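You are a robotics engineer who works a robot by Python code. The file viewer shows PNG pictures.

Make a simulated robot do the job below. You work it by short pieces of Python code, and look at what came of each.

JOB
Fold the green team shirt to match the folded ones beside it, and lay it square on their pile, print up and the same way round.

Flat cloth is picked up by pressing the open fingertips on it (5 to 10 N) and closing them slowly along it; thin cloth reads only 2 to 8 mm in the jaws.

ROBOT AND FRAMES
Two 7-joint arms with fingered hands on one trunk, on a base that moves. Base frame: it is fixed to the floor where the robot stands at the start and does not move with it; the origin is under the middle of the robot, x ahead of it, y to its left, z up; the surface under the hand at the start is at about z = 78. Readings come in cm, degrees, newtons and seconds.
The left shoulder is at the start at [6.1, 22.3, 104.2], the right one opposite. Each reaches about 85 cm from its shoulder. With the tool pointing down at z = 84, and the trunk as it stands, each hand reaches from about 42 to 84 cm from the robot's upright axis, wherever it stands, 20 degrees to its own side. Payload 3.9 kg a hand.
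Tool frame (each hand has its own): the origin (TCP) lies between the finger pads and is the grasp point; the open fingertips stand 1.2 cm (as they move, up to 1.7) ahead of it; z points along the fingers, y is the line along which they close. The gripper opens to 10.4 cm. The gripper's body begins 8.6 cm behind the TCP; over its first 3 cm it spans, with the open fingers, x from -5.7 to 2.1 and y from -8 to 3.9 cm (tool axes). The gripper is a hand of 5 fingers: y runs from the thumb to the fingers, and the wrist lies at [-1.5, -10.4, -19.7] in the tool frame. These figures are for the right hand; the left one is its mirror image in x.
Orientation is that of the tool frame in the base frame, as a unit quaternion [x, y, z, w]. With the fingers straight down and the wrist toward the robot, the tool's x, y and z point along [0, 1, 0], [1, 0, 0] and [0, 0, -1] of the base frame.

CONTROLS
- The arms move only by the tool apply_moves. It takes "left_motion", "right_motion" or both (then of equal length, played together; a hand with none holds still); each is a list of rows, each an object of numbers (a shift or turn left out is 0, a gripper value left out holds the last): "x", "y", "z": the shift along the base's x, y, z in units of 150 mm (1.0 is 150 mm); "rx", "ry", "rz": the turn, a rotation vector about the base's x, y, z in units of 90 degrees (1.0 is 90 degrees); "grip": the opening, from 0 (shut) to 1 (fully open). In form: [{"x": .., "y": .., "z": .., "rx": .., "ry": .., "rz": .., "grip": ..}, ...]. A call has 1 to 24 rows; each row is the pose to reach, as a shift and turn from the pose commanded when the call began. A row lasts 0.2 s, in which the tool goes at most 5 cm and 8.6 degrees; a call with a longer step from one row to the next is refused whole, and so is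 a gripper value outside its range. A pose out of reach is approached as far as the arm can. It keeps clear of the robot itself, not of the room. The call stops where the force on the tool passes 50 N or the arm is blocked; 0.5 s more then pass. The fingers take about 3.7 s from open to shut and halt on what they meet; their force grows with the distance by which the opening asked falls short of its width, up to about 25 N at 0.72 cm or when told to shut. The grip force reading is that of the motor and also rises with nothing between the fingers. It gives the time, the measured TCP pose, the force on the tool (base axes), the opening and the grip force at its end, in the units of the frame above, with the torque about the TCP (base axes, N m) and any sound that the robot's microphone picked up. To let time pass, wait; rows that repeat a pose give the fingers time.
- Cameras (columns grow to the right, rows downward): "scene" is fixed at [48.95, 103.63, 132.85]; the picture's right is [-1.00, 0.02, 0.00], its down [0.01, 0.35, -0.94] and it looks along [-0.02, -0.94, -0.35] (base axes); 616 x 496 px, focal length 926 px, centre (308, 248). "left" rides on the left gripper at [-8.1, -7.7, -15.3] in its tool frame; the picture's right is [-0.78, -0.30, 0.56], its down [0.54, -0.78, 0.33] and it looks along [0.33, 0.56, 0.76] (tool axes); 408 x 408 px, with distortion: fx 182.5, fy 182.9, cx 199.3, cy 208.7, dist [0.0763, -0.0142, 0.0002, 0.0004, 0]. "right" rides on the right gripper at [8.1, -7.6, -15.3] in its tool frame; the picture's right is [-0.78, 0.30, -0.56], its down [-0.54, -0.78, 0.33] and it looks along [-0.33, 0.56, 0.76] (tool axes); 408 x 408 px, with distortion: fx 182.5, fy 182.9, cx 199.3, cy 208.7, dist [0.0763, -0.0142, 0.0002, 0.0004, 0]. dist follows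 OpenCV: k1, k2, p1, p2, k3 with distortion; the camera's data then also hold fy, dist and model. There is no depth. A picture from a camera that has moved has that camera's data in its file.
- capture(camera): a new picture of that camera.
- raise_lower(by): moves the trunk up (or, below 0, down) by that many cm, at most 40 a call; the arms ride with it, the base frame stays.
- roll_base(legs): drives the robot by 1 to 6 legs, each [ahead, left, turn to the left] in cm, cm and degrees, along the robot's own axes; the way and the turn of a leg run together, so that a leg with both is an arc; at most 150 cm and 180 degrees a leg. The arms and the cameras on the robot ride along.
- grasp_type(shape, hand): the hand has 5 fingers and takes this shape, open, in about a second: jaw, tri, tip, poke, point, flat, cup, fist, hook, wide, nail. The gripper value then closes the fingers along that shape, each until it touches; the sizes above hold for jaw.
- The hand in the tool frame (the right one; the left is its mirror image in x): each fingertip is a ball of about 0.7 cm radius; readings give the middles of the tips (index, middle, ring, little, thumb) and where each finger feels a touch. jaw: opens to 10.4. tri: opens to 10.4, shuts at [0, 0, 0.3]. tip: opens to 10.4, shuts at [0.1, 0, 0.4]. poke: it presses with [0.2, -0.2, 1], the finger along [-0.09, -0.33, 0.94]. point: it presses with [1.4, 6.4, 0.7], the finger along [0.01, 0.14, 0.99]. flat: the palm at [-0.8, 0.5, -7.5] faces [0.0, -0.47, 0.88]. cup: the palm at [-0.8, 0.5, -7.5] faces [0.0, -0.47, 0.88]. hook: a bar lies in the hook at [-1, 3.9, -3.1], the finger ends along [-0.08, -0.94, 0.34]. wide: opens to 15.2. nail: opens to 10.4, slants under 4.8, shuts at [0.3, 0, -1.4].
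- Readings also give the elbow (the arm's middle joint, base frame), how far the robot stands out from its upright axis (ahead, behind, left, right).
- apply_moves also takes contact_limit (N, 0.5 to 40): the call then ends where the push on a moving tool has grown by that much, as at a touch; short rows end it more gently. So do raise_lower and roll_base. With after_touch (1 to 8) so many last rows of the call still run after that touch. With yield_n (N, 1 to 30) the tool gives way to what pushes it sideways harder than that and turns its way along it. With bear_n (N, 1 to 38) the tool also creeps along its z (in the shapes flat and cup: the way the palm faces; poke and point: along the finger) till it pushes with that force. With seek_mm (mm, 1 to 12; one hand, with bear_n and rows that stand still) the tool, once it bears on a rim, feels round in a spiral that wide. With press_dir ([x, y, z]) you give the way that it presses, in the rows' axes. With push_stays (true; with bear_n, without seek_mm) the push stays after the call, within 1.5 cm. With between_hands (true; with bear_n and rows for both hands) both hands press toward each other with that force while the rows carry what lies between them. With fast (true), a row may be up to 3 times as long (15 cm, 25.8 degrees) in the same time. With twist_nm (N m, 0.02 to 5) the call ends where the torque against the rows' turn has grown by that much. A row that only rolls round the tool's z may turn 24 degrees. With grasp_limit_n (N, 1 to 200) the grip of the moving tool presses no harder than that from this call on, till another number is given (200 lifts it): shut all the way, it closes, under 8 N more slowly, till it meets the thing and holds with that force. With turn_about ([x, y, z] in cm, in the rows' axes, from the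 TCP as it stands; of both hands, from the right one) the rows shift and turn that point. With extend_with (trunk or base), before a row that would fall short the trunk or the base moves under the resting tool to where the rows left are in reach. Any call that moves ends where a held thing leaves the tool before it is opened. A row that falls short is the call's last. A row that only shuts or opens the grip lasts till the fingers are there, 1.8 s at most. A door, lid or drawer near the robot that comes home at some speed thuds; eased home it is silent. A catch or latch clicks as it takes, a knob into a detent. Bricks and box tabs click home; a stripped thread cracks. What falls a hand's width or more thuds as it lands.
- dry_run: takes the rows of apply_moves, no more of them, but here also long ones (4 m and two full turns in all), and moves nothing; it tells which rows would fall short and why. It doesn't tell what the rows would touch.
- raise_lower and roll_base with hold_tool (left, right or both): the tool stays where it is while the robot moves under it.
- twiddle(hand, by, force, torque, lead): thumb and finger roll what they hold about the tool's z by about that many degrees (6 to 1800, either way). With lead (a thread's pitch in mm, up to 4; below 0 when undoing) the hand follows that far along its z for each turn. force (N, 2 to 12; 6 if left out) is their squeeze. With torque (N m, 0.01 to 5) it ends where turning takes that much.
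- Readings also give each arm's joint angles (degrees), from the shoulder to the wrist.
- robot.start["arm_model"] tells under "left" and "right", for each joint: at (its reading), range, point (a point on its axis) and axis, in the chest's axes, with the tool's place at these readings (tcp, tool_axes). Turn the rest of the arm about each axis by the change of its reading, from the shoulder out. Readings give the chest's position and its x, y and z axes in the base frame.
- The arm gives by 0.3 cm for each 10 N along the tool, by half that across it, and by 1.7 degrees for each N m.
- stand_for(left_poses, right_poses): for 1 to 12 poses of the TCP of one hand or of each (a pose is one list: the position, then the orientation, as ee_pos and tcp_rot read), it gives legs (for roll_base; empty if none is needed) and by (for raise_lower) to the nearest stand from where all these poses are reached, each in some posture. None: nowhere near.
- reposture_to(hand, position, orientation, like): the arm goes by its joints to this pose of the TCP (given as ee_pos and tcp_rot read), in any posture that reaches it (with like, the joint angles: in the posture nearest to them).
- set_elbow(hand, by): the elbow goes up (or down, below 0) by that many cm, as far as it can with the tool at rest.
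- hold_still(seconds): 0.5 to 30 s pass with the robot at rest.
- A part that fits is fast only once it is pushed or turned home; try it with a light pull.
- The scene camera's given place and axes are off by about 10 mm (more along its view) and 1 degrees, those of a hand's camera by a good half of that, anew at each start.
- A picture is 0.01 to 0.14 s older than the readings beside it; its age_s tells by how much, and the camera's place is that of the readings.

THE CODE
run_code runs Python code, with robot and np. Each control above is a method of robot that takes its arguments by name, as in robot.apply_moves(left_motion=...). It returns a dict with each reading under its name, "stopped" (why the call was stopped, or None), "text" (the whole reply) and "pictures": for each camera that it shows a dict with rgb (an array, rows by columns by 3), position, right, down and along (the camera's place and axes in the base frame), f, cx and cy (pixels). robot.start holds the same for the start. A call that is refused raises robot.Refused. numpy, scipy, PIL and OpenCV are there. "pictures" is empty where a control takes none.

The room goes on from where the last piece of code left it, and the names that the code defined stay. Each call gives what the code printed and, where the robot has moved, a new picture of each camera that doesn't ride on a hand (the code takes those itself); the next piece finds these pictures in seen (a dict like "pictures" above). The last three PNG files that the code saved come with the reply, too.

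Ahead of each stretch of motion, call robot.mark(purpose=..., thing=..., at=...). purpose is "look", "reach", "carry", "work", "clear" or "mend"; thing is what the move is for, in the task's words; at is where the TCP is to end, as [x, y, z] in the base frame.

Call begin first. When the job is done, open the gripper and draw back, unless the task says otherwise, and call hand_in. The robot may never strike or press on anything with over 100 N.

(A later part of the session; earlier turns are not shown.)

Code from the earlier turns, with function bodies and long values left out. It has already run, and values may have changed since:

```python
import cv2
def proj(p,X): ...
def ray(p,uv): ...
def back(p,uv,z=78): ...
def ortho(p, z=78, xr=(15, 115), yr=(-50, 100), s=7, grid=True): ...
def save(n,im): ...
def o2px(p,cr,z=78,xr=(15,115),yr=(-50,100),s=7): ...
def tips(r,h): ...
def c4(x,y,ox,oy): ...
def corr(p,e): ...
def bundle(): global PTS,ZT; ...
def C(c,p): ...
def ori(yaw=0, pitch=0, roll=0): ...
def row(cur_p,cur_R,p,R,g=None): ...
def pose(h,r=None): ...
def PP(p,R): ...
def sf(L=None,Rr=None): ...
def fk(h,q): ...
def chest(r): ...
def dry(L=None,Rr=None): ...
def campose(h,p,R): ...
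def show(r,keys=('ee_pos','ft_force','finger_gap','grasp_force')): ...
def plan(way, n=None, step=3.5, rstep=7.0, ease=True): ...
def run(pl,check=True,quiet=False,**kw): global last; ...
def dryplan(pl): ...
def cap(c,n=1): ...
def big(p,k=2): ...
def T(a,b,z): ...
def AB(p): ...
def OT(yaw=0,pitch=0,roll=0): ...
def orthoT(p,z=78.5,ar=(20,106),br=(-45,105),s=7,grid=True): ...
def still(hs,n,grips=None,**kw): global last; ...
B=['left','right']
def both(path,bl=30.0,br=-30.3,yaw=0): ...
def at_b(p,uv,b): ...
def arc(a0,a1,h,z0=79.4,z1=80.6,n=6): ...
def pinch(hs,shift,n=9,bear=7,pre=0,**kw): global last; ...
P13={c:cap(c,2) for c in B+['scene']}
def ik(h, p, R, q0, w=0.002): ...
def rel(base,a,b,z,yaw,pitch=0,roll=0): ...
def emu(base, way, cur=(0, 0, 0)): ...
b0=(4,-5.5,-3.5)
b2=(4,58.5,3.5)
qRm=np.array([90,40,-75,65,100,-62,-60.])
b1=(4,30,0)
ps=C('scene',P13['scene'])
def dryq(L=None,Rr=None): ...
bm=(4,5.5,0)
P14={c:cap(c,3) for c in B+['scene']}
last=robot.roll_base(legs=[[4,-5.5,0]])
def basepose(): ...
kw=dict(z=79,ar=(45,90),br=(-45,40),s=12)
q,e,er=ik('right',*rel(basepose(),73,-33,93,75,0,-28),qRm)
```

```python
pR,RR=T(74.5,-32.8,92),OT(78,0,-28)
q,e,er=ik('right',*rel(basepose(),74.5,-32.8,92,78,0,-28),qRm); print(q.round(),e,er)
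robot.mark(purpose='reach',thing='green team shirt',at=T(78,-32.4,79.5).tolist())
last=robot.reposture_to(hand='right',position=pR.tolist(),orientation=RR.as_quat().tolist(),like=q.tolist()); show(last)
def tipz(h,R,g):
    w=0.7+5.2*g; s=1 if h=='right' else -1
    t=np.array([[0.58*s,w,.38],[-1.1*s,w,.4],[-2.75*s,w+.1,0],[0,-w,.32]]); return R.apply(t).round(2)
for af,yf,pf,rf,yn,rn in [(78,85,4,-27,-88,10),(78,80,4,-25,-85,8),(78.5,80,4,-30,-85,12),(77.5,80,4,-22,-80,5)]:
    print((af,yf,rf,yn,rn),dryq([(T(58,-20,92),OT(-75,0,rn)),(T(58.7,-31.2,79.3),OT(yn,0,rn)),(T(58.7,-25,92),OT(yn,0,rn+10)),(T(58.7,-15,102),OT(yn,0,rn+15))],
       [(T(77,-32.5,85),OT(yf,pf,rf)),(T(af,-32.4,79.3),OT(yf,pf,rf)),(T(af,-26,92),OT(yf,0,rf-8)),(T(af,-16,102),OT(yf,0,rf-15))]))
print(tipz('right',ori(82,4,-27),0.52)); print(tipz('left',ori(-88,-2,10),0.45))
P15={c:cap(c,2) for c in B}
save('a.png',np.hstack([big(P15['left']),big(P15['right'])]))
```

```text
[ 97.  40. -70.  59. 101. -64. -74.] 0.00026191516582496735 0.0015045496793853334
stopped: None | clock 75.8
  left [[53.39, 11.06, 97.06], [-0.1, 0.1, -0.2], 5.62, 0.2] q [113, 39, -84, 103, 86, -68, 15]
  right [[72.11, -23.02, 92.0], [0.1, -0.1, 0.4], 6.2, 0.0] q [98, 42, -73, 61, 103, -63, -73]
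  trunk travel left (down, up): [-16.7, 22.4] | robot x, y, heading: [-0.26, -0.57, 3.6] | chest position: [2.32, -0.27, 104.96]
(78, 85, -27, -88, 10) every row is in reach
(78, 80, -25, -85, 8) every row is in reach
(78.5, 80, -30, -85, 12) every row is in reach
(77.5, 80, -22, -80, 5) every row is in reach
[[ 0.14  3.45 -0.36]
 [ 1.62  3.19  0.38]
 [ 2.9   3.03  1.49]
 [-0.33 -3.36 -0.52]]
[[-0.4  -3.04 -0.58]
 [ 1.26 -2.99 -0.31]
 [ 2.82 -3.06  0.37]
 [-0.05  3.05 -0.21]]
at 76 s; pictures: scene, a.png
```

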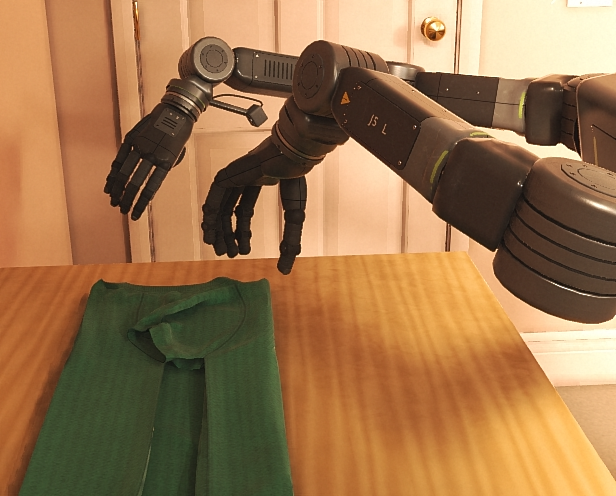

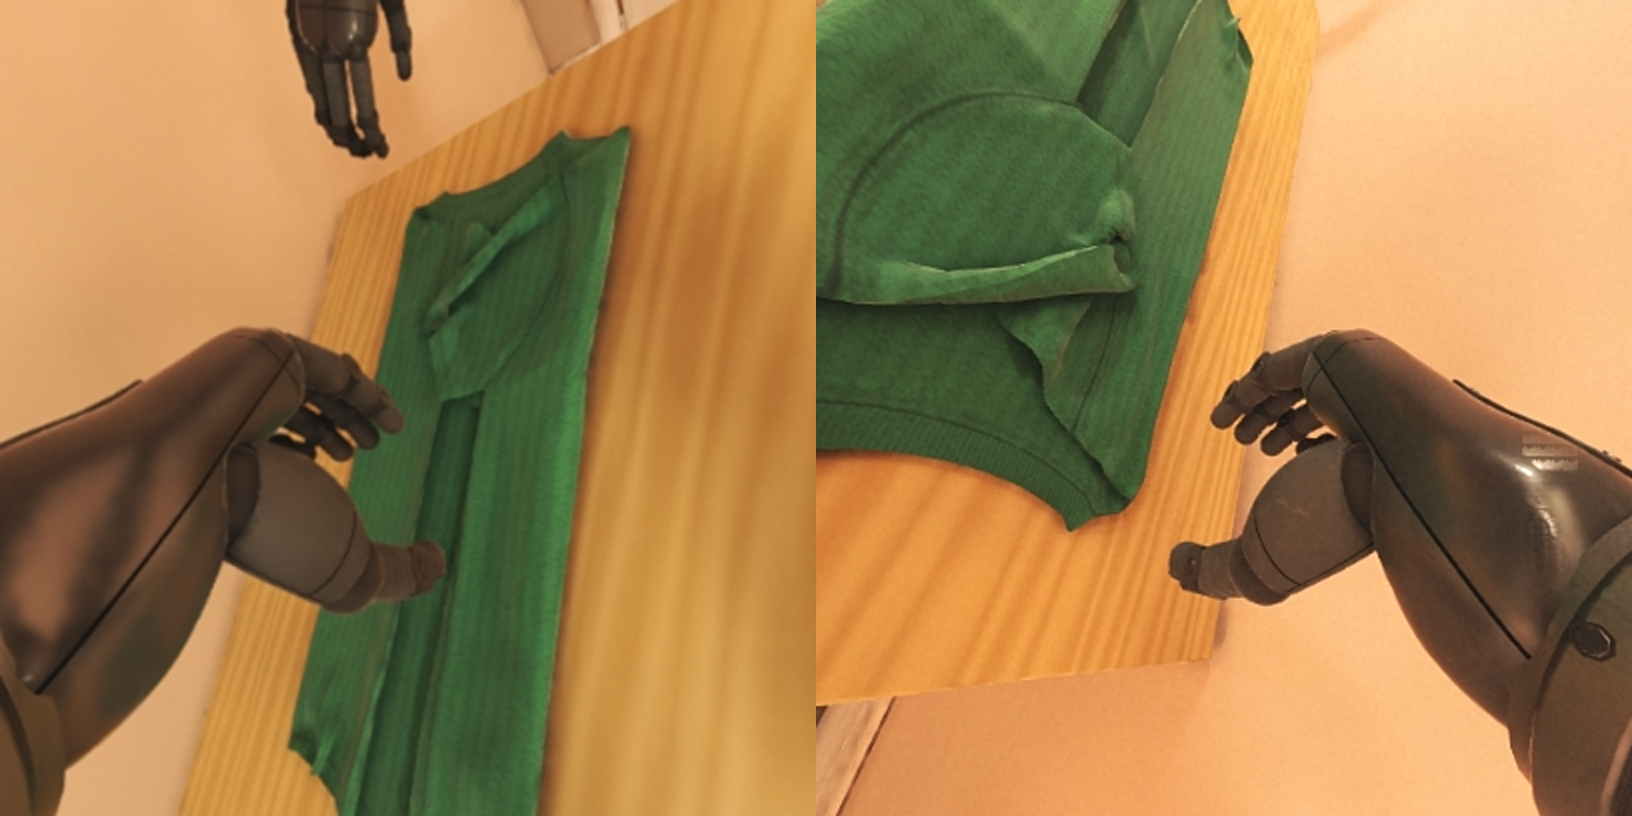

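```python
RRo=OT(82,4,-28); RLo=OT(-88,-1,8)
run(plan({'left':[(T(58,-18,93),OT(-75,0,8),0.5),(T(58.6,-30,86),RLo,0.47),(T(58.7,-31.2,80.3),RLo,0.47)],
          'right':[(T(76.5,-32.6,88),OT(80,2,-28),0.56),(T(78.2,-32.4,84),RRo,0.54),(T(78.7,-32.3,80.3),RRo,0.54)]}))
still(B,6,bear_n=7,press_dir=[0,0,-1])
P16={c:cap(c) for c in B}
save('a.png',np.hstack([big(P16['left']),big(P16['right'])]))
for h in B: print(AB(tips(last,h)).round(1))
```

```text
stopped: None | clock 79.9
  left [[56.26, -22.28, 80.33], [-0.1, 0.0, -0.2], 4.95, 0.0] q [94, -18, -86, 43, 93, -55, -33]
  right [[76.31, -22.2, 80.26], [0.1, -0.3, 0.3], 5.67, 0.0] q [87, 30, -66, 37, 109, -60, -97]
  left joints allow a turn about the tool's z of: [10.0, -70.0] | right joints allow a turn about the tool's z of: [40.0, -10.0] | trunk travel left (down, up): [-16.7, 22.4] | robot x, y, heading: [-0.26, -0.57, 3.6] | chest position: [2.44, -0.42, 104.79]
stopped: None | clock 81.9
  left [[56.2, -22.37, 79.46], [-0.5, 0.4, 8.1], 4.97, 0.0] q [93, -19, -86, 42, 93, -54, -34]
  right [[76.24, -22.17, 79.41], [-0.2, -0.2, 7.0], 5.62, 0.0] q [86, 30, -66, 36, 109, -60, -99]
  left_mean force: [-0.25, 0.16, 3.85] | left_touch: [[-1.08, 3.31, 1.22], -, -, -, -] | right_mean force: [0.0, -0.29, 3.28] | right_touch: [-, -, -, -, [0.2, -4.17, 1.13]] | left joints allow a turn about the tool's z of: [10.0, -70.0] | right joints allow a turn about the tool's z of: [40.0, -10.0] | trunk travel left (down, up): [-16.7, 22.4] | robot x, y, heading: [-0.26, -0.57, 3.6] | chest position: [2.23, -0.37, 104.81]
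[[ 58.2 -34.3  78.8]
 [ 59.9 -34.4  79.1]
 [ 61.4 -34.4  79.7]
 [ 62.8 -34.4  81.2]
 [ 58.6 -27.9  79.2]]
[[ 78.8 -28.8  79. ]
 [ 80.3 -29.   79.8]
 [ 81.6 -29.1  81. ]
 [ 82.3 -29.1  82.8]
 [ 78.4 -35.8  79. ]]
at 82 s; pictures: scene, a.png
```

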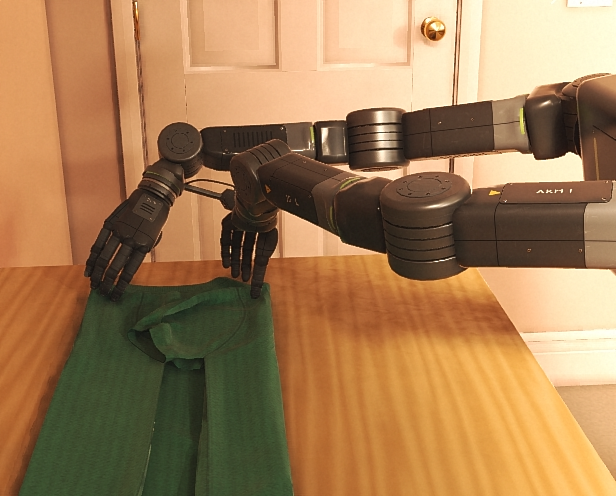

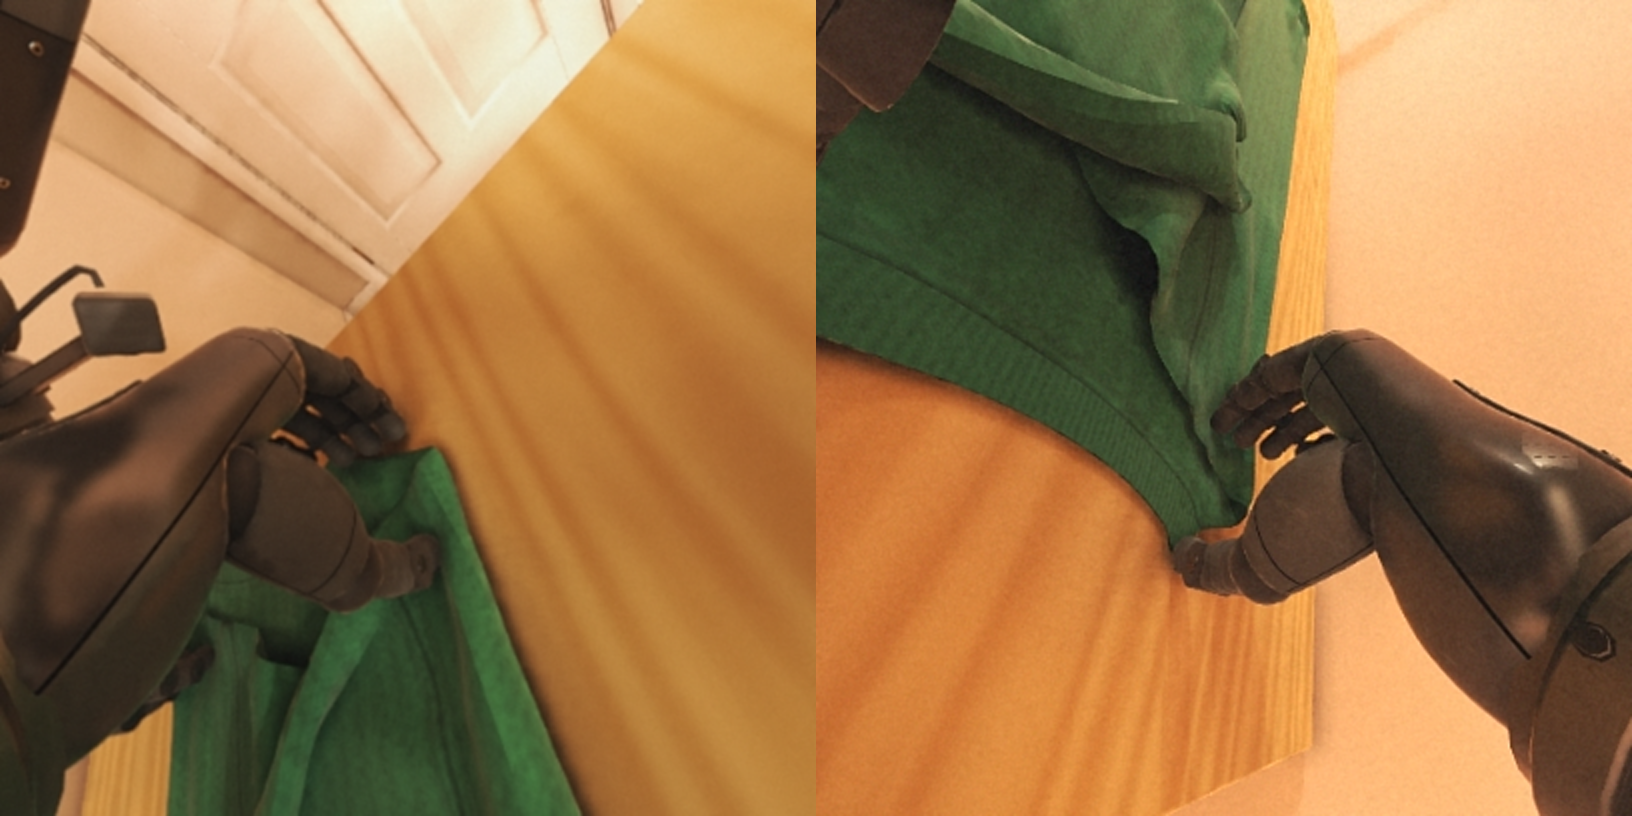

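```python
robot.mark(purpose='work',thing='green team shirt',at=T(78.7,-30,79.4).tolist())
pinch(B,{'left':-1.9,'right':2.2},n=11,press_dir=[0,0,-1])
P17={c:cap(c) for c in B}
save('a.png',np.hstack([big(P17['left']),big(P17['right'])]))
for h in B: print(AB(pose(h)[0]).round(1),AB(tips(last,h)).round(1))
```

```text
stopped: None | clock 84.9
  left [[55.95, -20.57, 79.37], [-1.4, -1.3, 6.9], 0.6, 25.2] q [92, -14, -86, 49, 91, -54, -32]
  right [[76.51, -20.05, 79.55], [0.6, -2.0, 8.3], 1.0, 25.0] q [86, 28, -66, 36, 108, -58, -96]
  left_touch: [[-0.64, 1.15, 1.24], -, -, -, -] | left joints allow a turn about the tool's z of: [10.0, -80.0] | right joints allow a turn about the tool's z of: [30.0, -10.0] | trunk travel left (down, up): [-16.7, 22.4] | robot x, y, heading: [-0.26, -0.57, 3.6] | chest position: [2.22, -0.4, 104.81]
[ 58.5 -29.4  79.4] [[ 58.3 -30.5  78.9]
 [ 59.7 -30.3  79.2]
 [ 61.3 -29.8  79.7]
 [ 62.6 -30.   81.1]
 [ 58.7 -29.1  79.4]]
[ 79.1 -30.2  79.6] [[ 78.9 -28.8  79.1]
 [ 80.2 -29.2  79.8]
 [ 81.6 -29.7  80.9]
 [ 82.3 -29.7  82.6]
 [ 78.9 -30.4  79.4]]
at 86 s; pictures: scene, a.png
```

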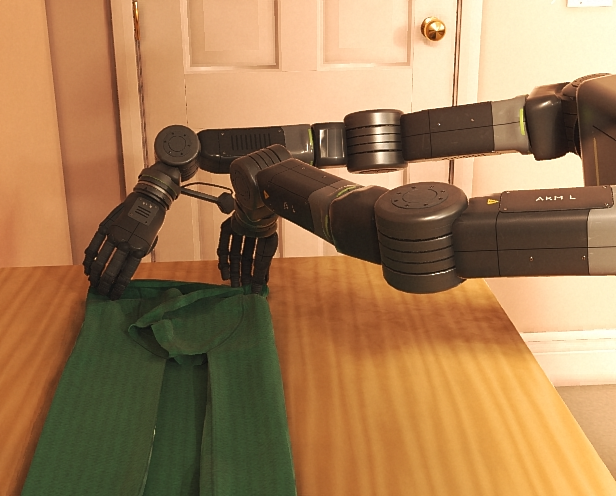

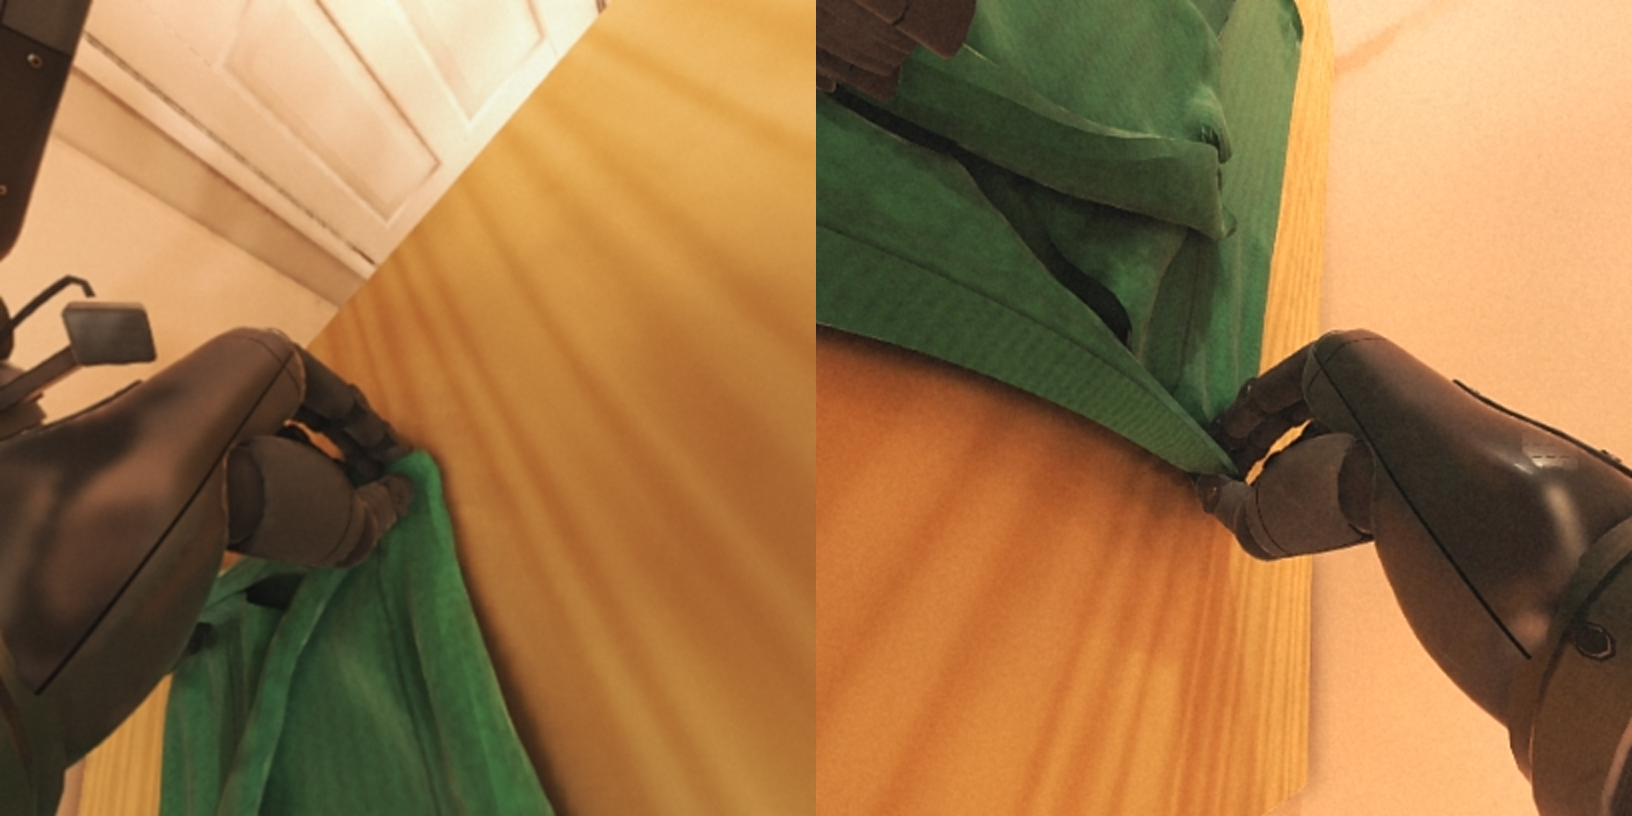

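```python
cur=basepose(); b1=(cur[0],cur[1]+33,0)
for pr,rr in [(0,-30),(-10,-33),(-15,-36),(-20,-40)]:
    print(pr,rr,dryq(emu(b1,[(58.5,17.5,98,-88,10,15),(58.5,24,91,-88,20,12),(58.5,28,82,-88,28,8),(58.5,31,81,-88,28,8)],cur),
          emu(b1,[(79,17,98,82,0,-42),(79,23.5,91,84,pr/2,-38),(79,27.5,82,86,pr,rr),(79,30.5,81,86,pr,rr)],cur)))
wl=[(T(58.5,-28.6,84),OT(-88,0,9)),(T(58.5,-24,92),OT(-88,4,12)),(T(58.5,-15.3,98),OT(-88,10,15))]
wr=[(T(79.1,-29.3,84),OT(82,3,-31)),(T(79.1,-24.7,92),OT(82,2,-37)),(T(79.1,-16,98),OT(82,0,-42))]
robot.mark(purpose='work',thing='green team shirt',at=T(79.1,28,81.5).tolist())
run(plan({'left':wl,'right':wr},step=2.0))
P18={c:cap(c) for c in B}
save('a.png',np.hstack([big(P18['left']),big(P18['right'])]))
```

```text
0 -30 every row is in reach
-10 -33 every row is in reach
-15 -36 every row is in reach
-20 -40 every row is in reach
stopped: None | clock 90.5
  left [[55.09, -6.4, 97.53], [0.0, 0.0, -0.4], 0.0, 11.4] q [105, 18, -77, 86, 97, -56, -23]
  right [[75.6, -5.83, 97.55], [-0.2, -0.2, 0.2], 0.68, 25.1] q [102, 25, -75, 61, 89, -52, -62]
  left joints allow a turn about the tool's z of: [90.0, -180.0] | right joints allow a turn about the tool's z of: [40.0, -40.0] | trunk travel left (down, up): [-16.7, 22.4] | robot x, y, heading: [-0.26, -0.57, 3.6] | chest position: [2.41, -0.26, 104.85]
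at 91 s; pictures: scene, a.png
```

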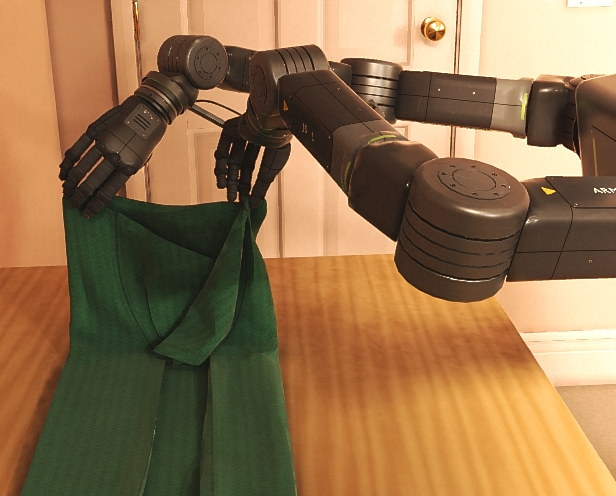

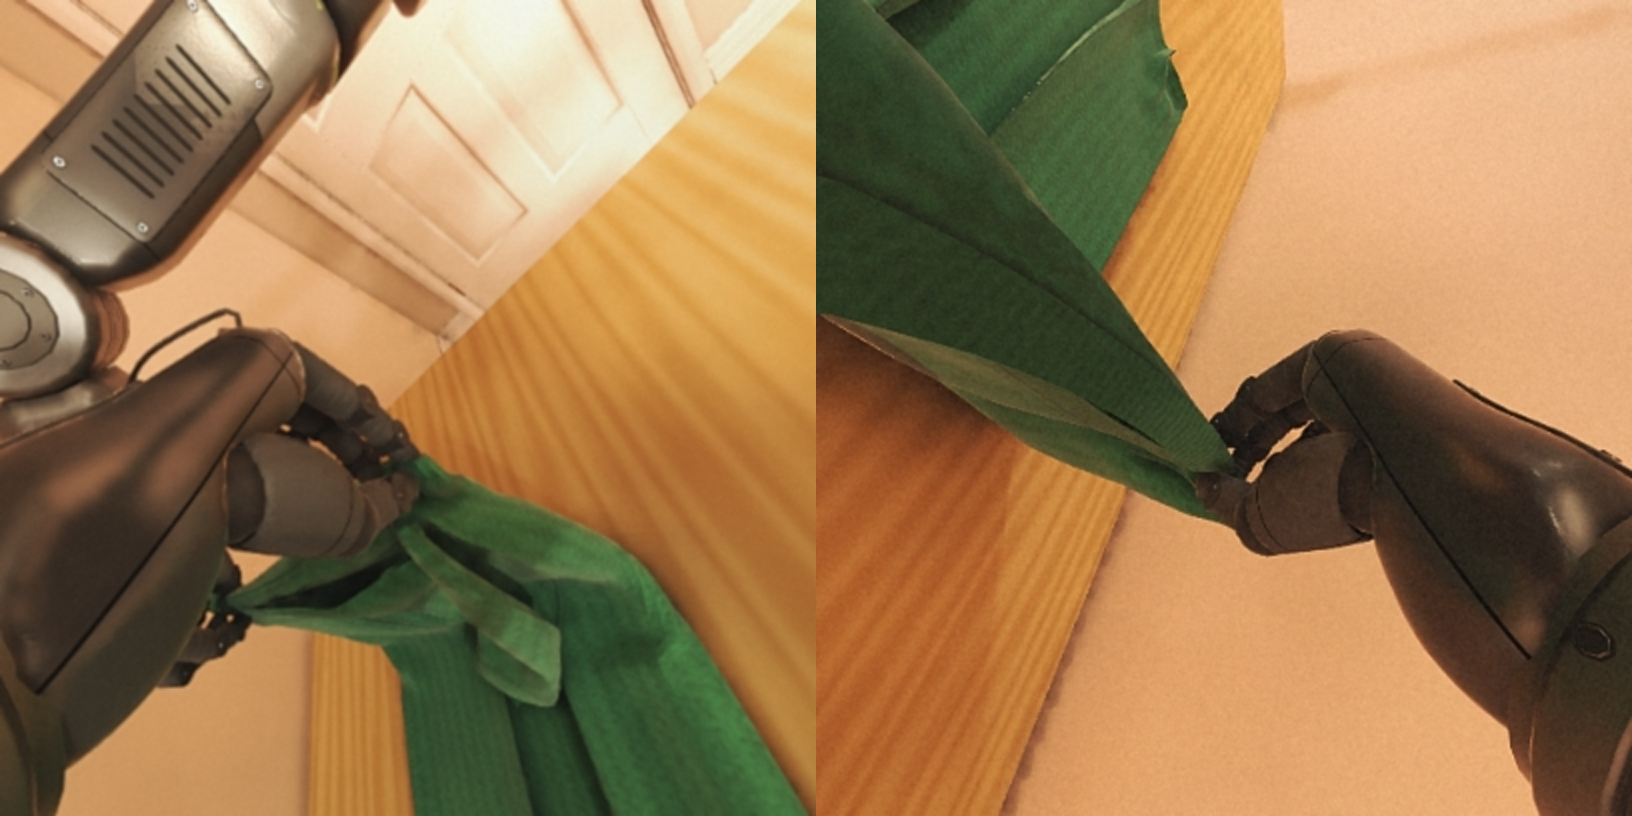

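```python
last=robot.roll_base(legs=[[0.1,33,0]]); show(last); print(basepose(),AB(pose('left')[0]),AB(pose('right')[0]))
P19={c:cap(c) for c in B}
save('a.png',np.hstack([big(P19['left']),big(P19['right'])]))
```

```text
stopped: None | clock 93.2
  left [[53.14, 25.99, 97.52], [0.0, 0.2, -0.6], 0.0, 11.2] q [105, 18, -77, 86, 97, -56, -23]
  right [[73.64, 26.49, 97.55], [-0.1, -0.2, 0.2], 0.68, 24.9] q [102, 25, -75, 61, 89, -52, -62]
  trunk travel left (down, up): [-16.7, 22.4] | robot x, y, heading: [-2.12, 32.27, 3.5] | chest position: [0.48, 32.35, 104.85]
(np.float64(3.9783953340350493), np.float64(27.119792966874368), -0.20000000000000018) [58.7179495  17.28682753 97.52      ] [79.20748583 16.46287302 97.55      ]
at 94 s; pictures: scene, a.png
```

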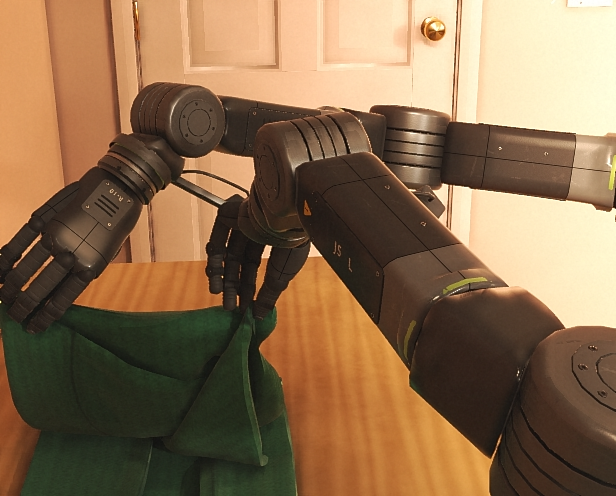

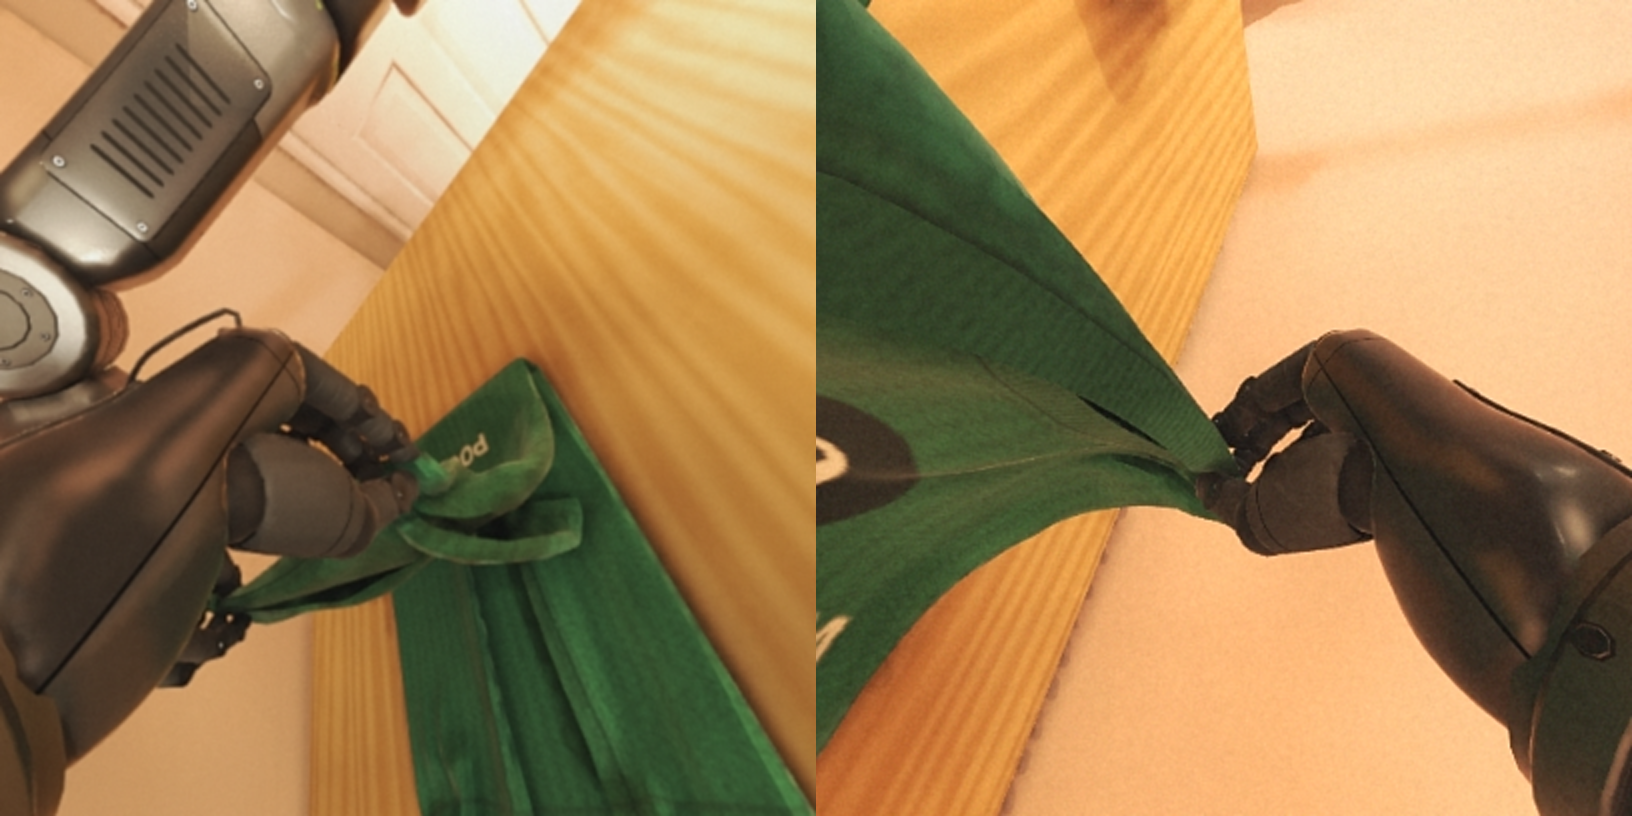

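```python
wl=[(T(58.6,23.3,90.5),OT(-88,20,12)),(T(58.5,26.5,84.5),OT(-88,26,9)),(T(58.5,27.5,82.2),OT(-88,28,8))]
wr=[(T(79.1,22.6,90.5),OT(84,-7,-39)),(T(79.1,25.9,84.5),OT(86,-13,-37)),(T(79.1,26.9,82.2),OT(86,-15,-36))]
run(plan({'left':wl,'right':wr},step=1.8))
P20={c:cap(c,2) for c in B+['scene']}
save('a.png',np.hstack([big(P20['left']),big(P20['right'])]))
kw=dict(z=79.5,ar=(45,90),br=(-15,45),s=12)
save('b.png',np.vstack([orthoT(C(c,P20[c]),**kw) for c in['scene','right','left']]))
```

```text
stopped: None | clock 97.2
  left [[52.26, 36.17, 82.16], [0.1, 0.1, 0.0], 0.0, 11.4] q [73, 37, -66, 91, 113, -44, -58]
  right [[72.86, 36.92, 82.17], [0.1, -0.3, 0.9], 0.68, 25.0] q [95, 2, -84, 40, 82, -51, -65]
  left joints allow a turn about the tool's z of: [140.0, -20.0] | right joints allow a turn about the tool's z of: [60.0, -10.0] | trunk travel left (down, up): [-16.7, 22.4] | robot x, y, heading: [-2.12, 32.27, 3.5] | chest position: [0.45, 32.47, 104.85]
at 100 s; pictures: scene, a.png, b.png
```

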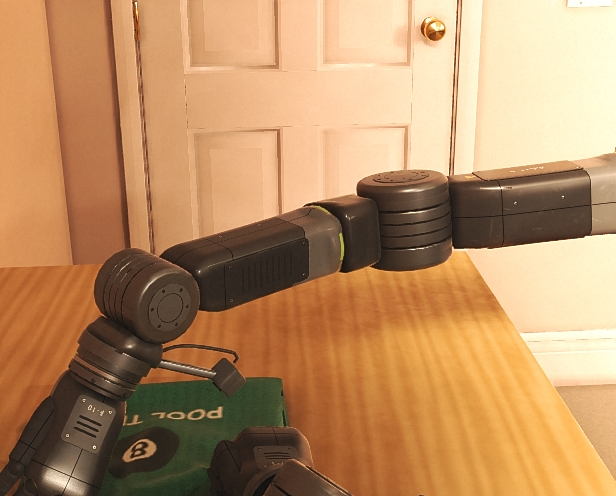

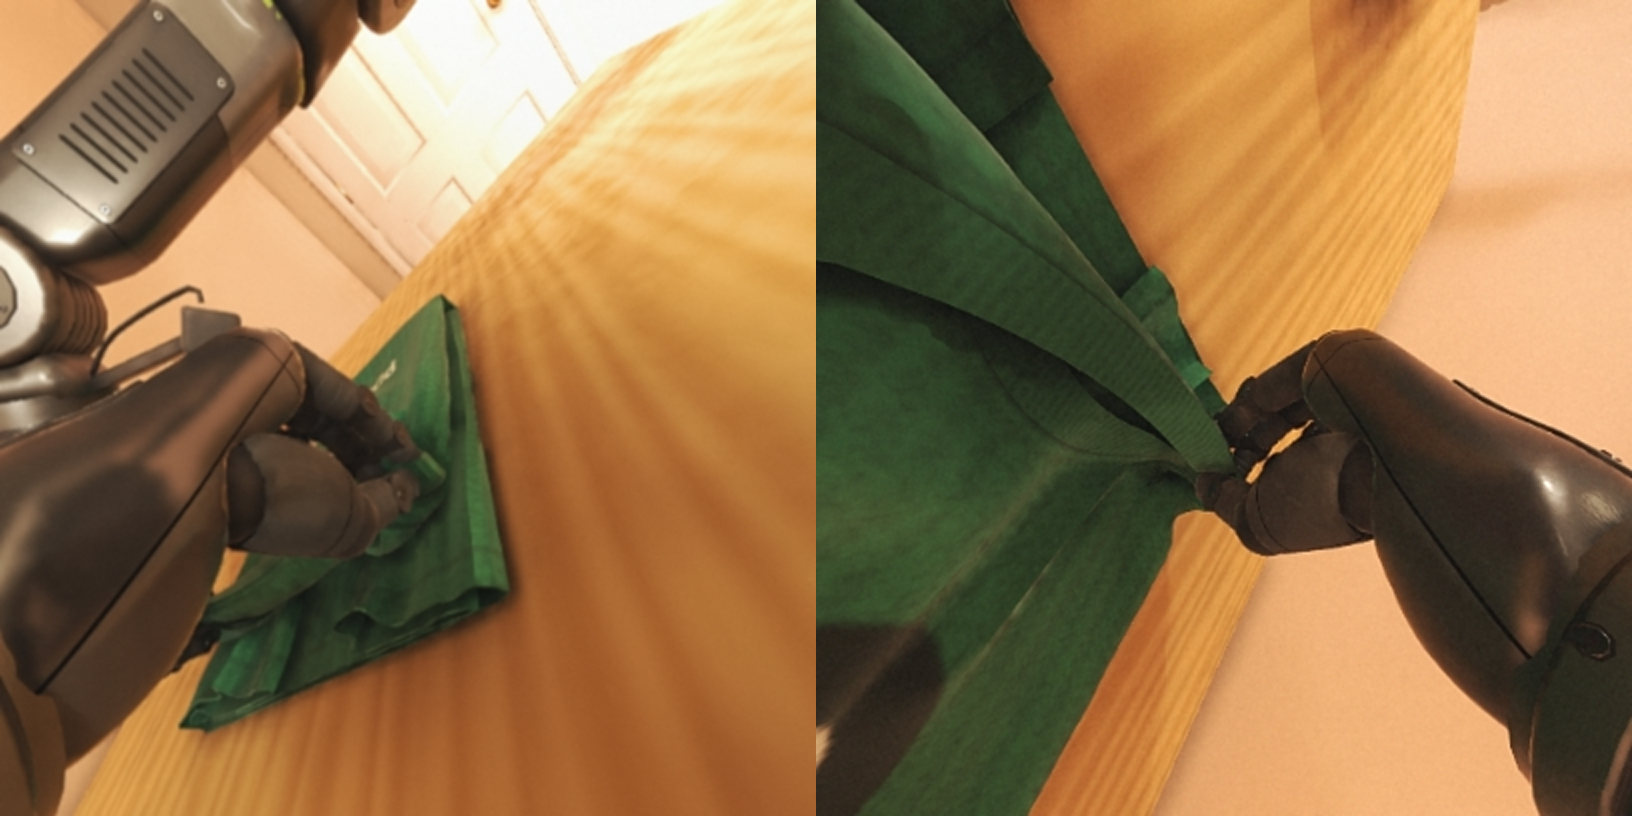

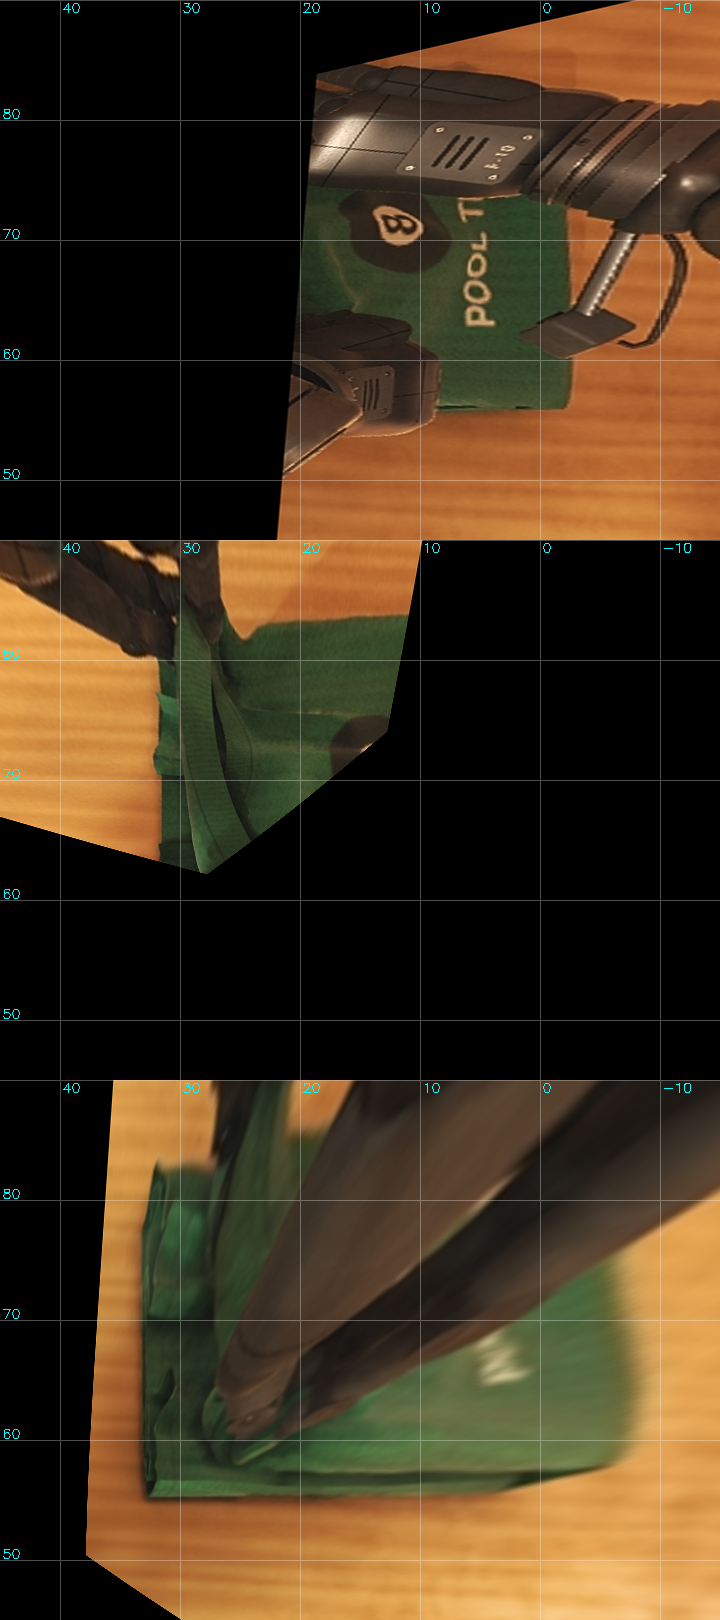

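```python
robot.mark(purpose='clear',thing='green team shirt',at=T(79,31,82.5).tolist())
n=14
G=np.r_[0,np.linspace(0,0.68,n)[1:]]; f=np.linspace(0,1,n+1)[1:]
dz=np.interp(f,[0,0.1,0.5,1],[0,-0.6,-0.5,0.4]); db=np.interp(f,[0,0.1,0.7,1],[0,0.6,3.2,3.6])
pl_={'left':[(T(58.5+0.5*f[i],27.5+db[i]*0.9,82.2+dz[i]),OT(-88,28-22*f[i]**1.5,8),G[i]) for i in range(n)],
     'right':[(T(79.1,26.9+db[i]*1.07,82.2+dz[i]),OT(86,-15+13*f[i]**1.5,-36+5*f[i]),G[i]) for i in range(n)]}
run(pl_)
P21={c:cap(c,2) for c in B+['scene']}
save('a.png',np.hstack([big(P21['left']),big(P21['right'])]))
kw=dict(z=79.5,ar=(45,90),br=(-15,45),s=12)
save('b.png',np.vstack([orthoT(C(c,P21[c]),**kw) for c in['scene','right','left']]))
for h in B: print(AB(pose(h)[0]).round(1),AB(tips(last,h)).round(1))
```

```text
stopped: None | clock 104.4
  left [[52.51, 39.4, 82.66], [-0.1, 0.2, -0.2], 7.17, 0.0] q [88, 35, -78, 91, 100, -56, -41]
  right [[72.61, 40.72, 82.69], [0.0, -0.2, 0.4], 7.12, 0.1] q [93, -1, -74, 33, 90, -49, -71]
  left joints allow a turn about the tool's z of: [110.0, -190.0] | right joints allow a turn about the tool's z of: [20.0, 0.0] | trunk travel left (down, up): [-16.7, 22.4] | robot x, y, heading: [-2.12, 32.27, 3.5] | chest position: [0.48, 32.48, 104.83]
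[59.  30.7 82.7] [[58.5 26.4 82.6]
 [60.2 26.5 82.9]
 [61.9 26.6 83.5]
 [63.1 26.7 85. ]
 [58.8 35.  82. ]]
[79.1 30.7 82.7] [[79.1 34.9 81.8]
 [80.5 34.9 82.8]
 [81.8 34.9 84. ]
 [82.3 35.1 85.9]
 [78.9 26.4 82.5]]
at 107 s; pictures: scene, a.png, b.png
```

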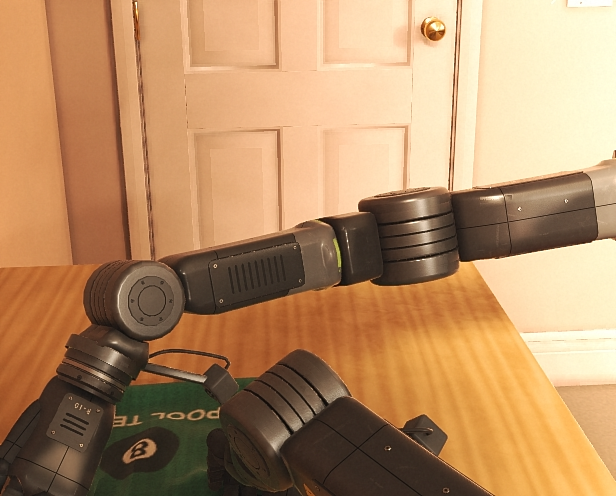

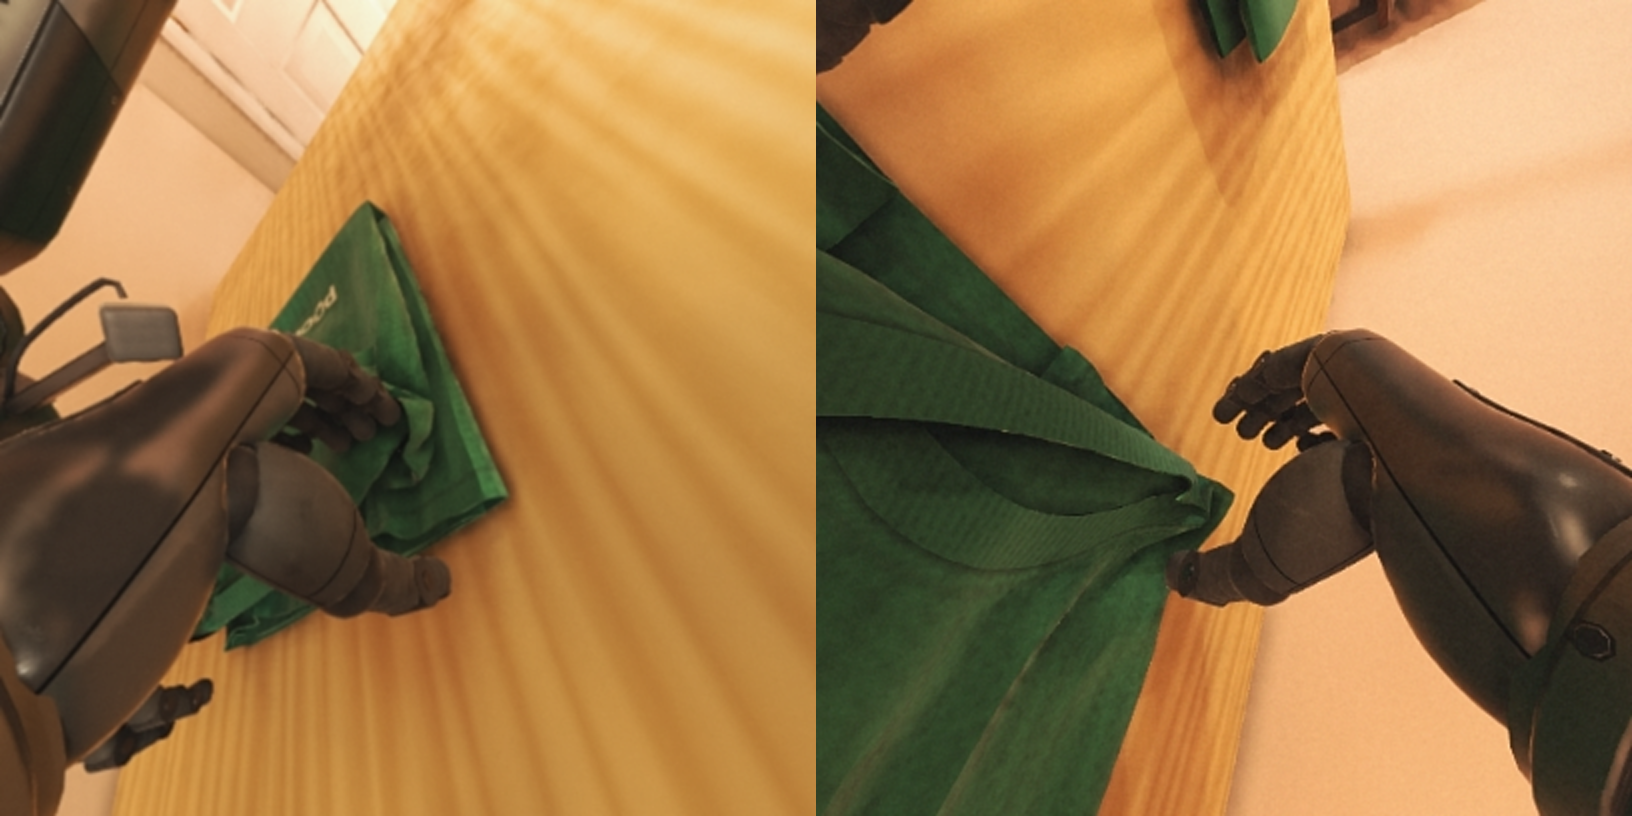

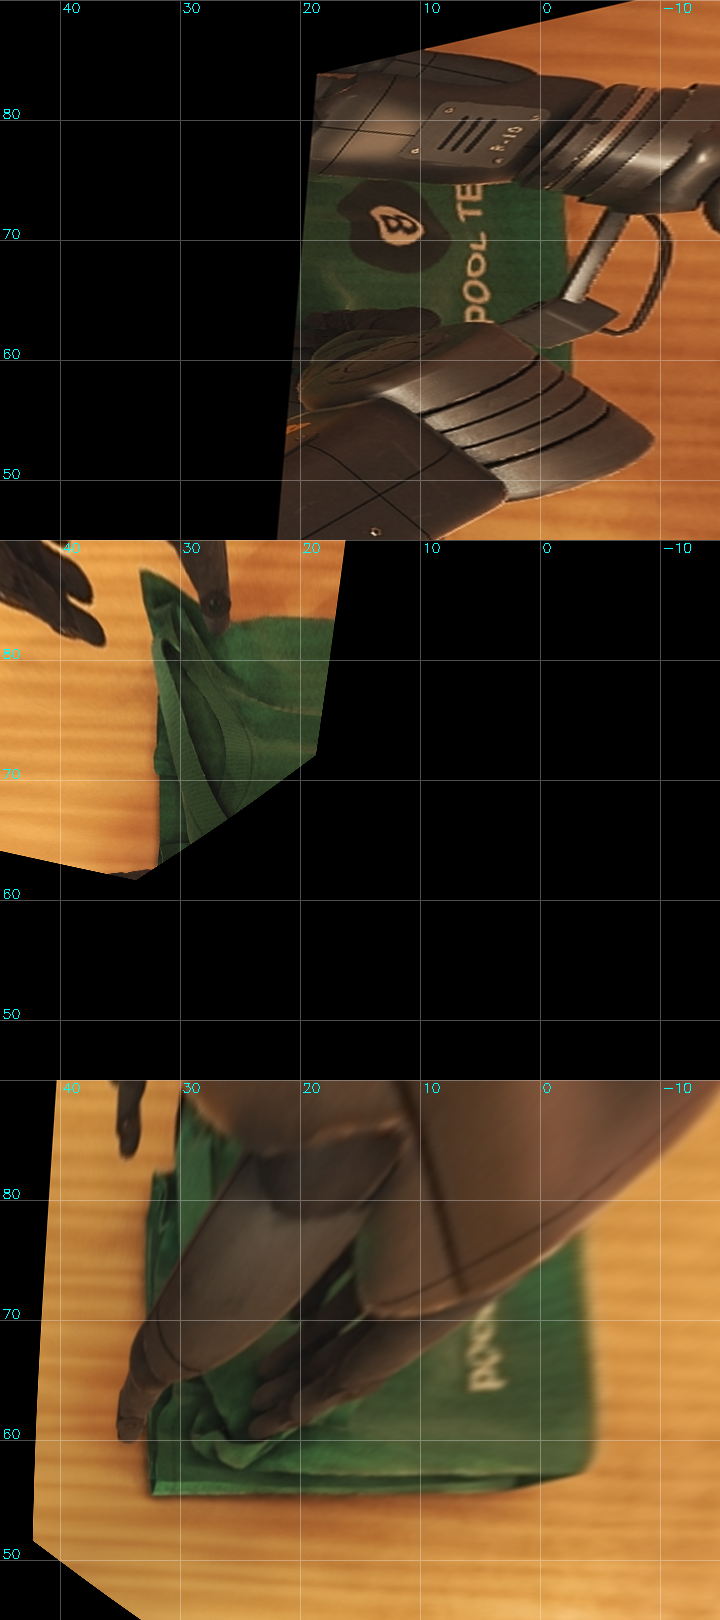

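```python
pa=cap('left',6)
im=pa['rgb'][90:340,90:270].astype(float); im=(255*(im/255)**0.7).astype(np.uint8)
save('a.png',cv2.resize(im,None,fx=5,fy=5,interpolation=cv2.INTER_CUBIC))
im=P21['right']['rgb'][30:408,0:260].astype(float); im=(255*(im/255)**0.6).astype(np.uint8)
save('b.png',cv2.resize(im,None,fx=3,fy=3,interpolation=cv2.INTER_CUBIC))
im=P20['left']['rgb'][130:380,80:270].astype(float); im=(255*(im/255)**0.7).astype(np.uint8)
save('c.png',cv2.resize(im,None,fx=5,fy=5,interpolation=cv2.INTER_CUBIC))
```

```text
at 107 s; pictures: a.png, b.png, c.png
```

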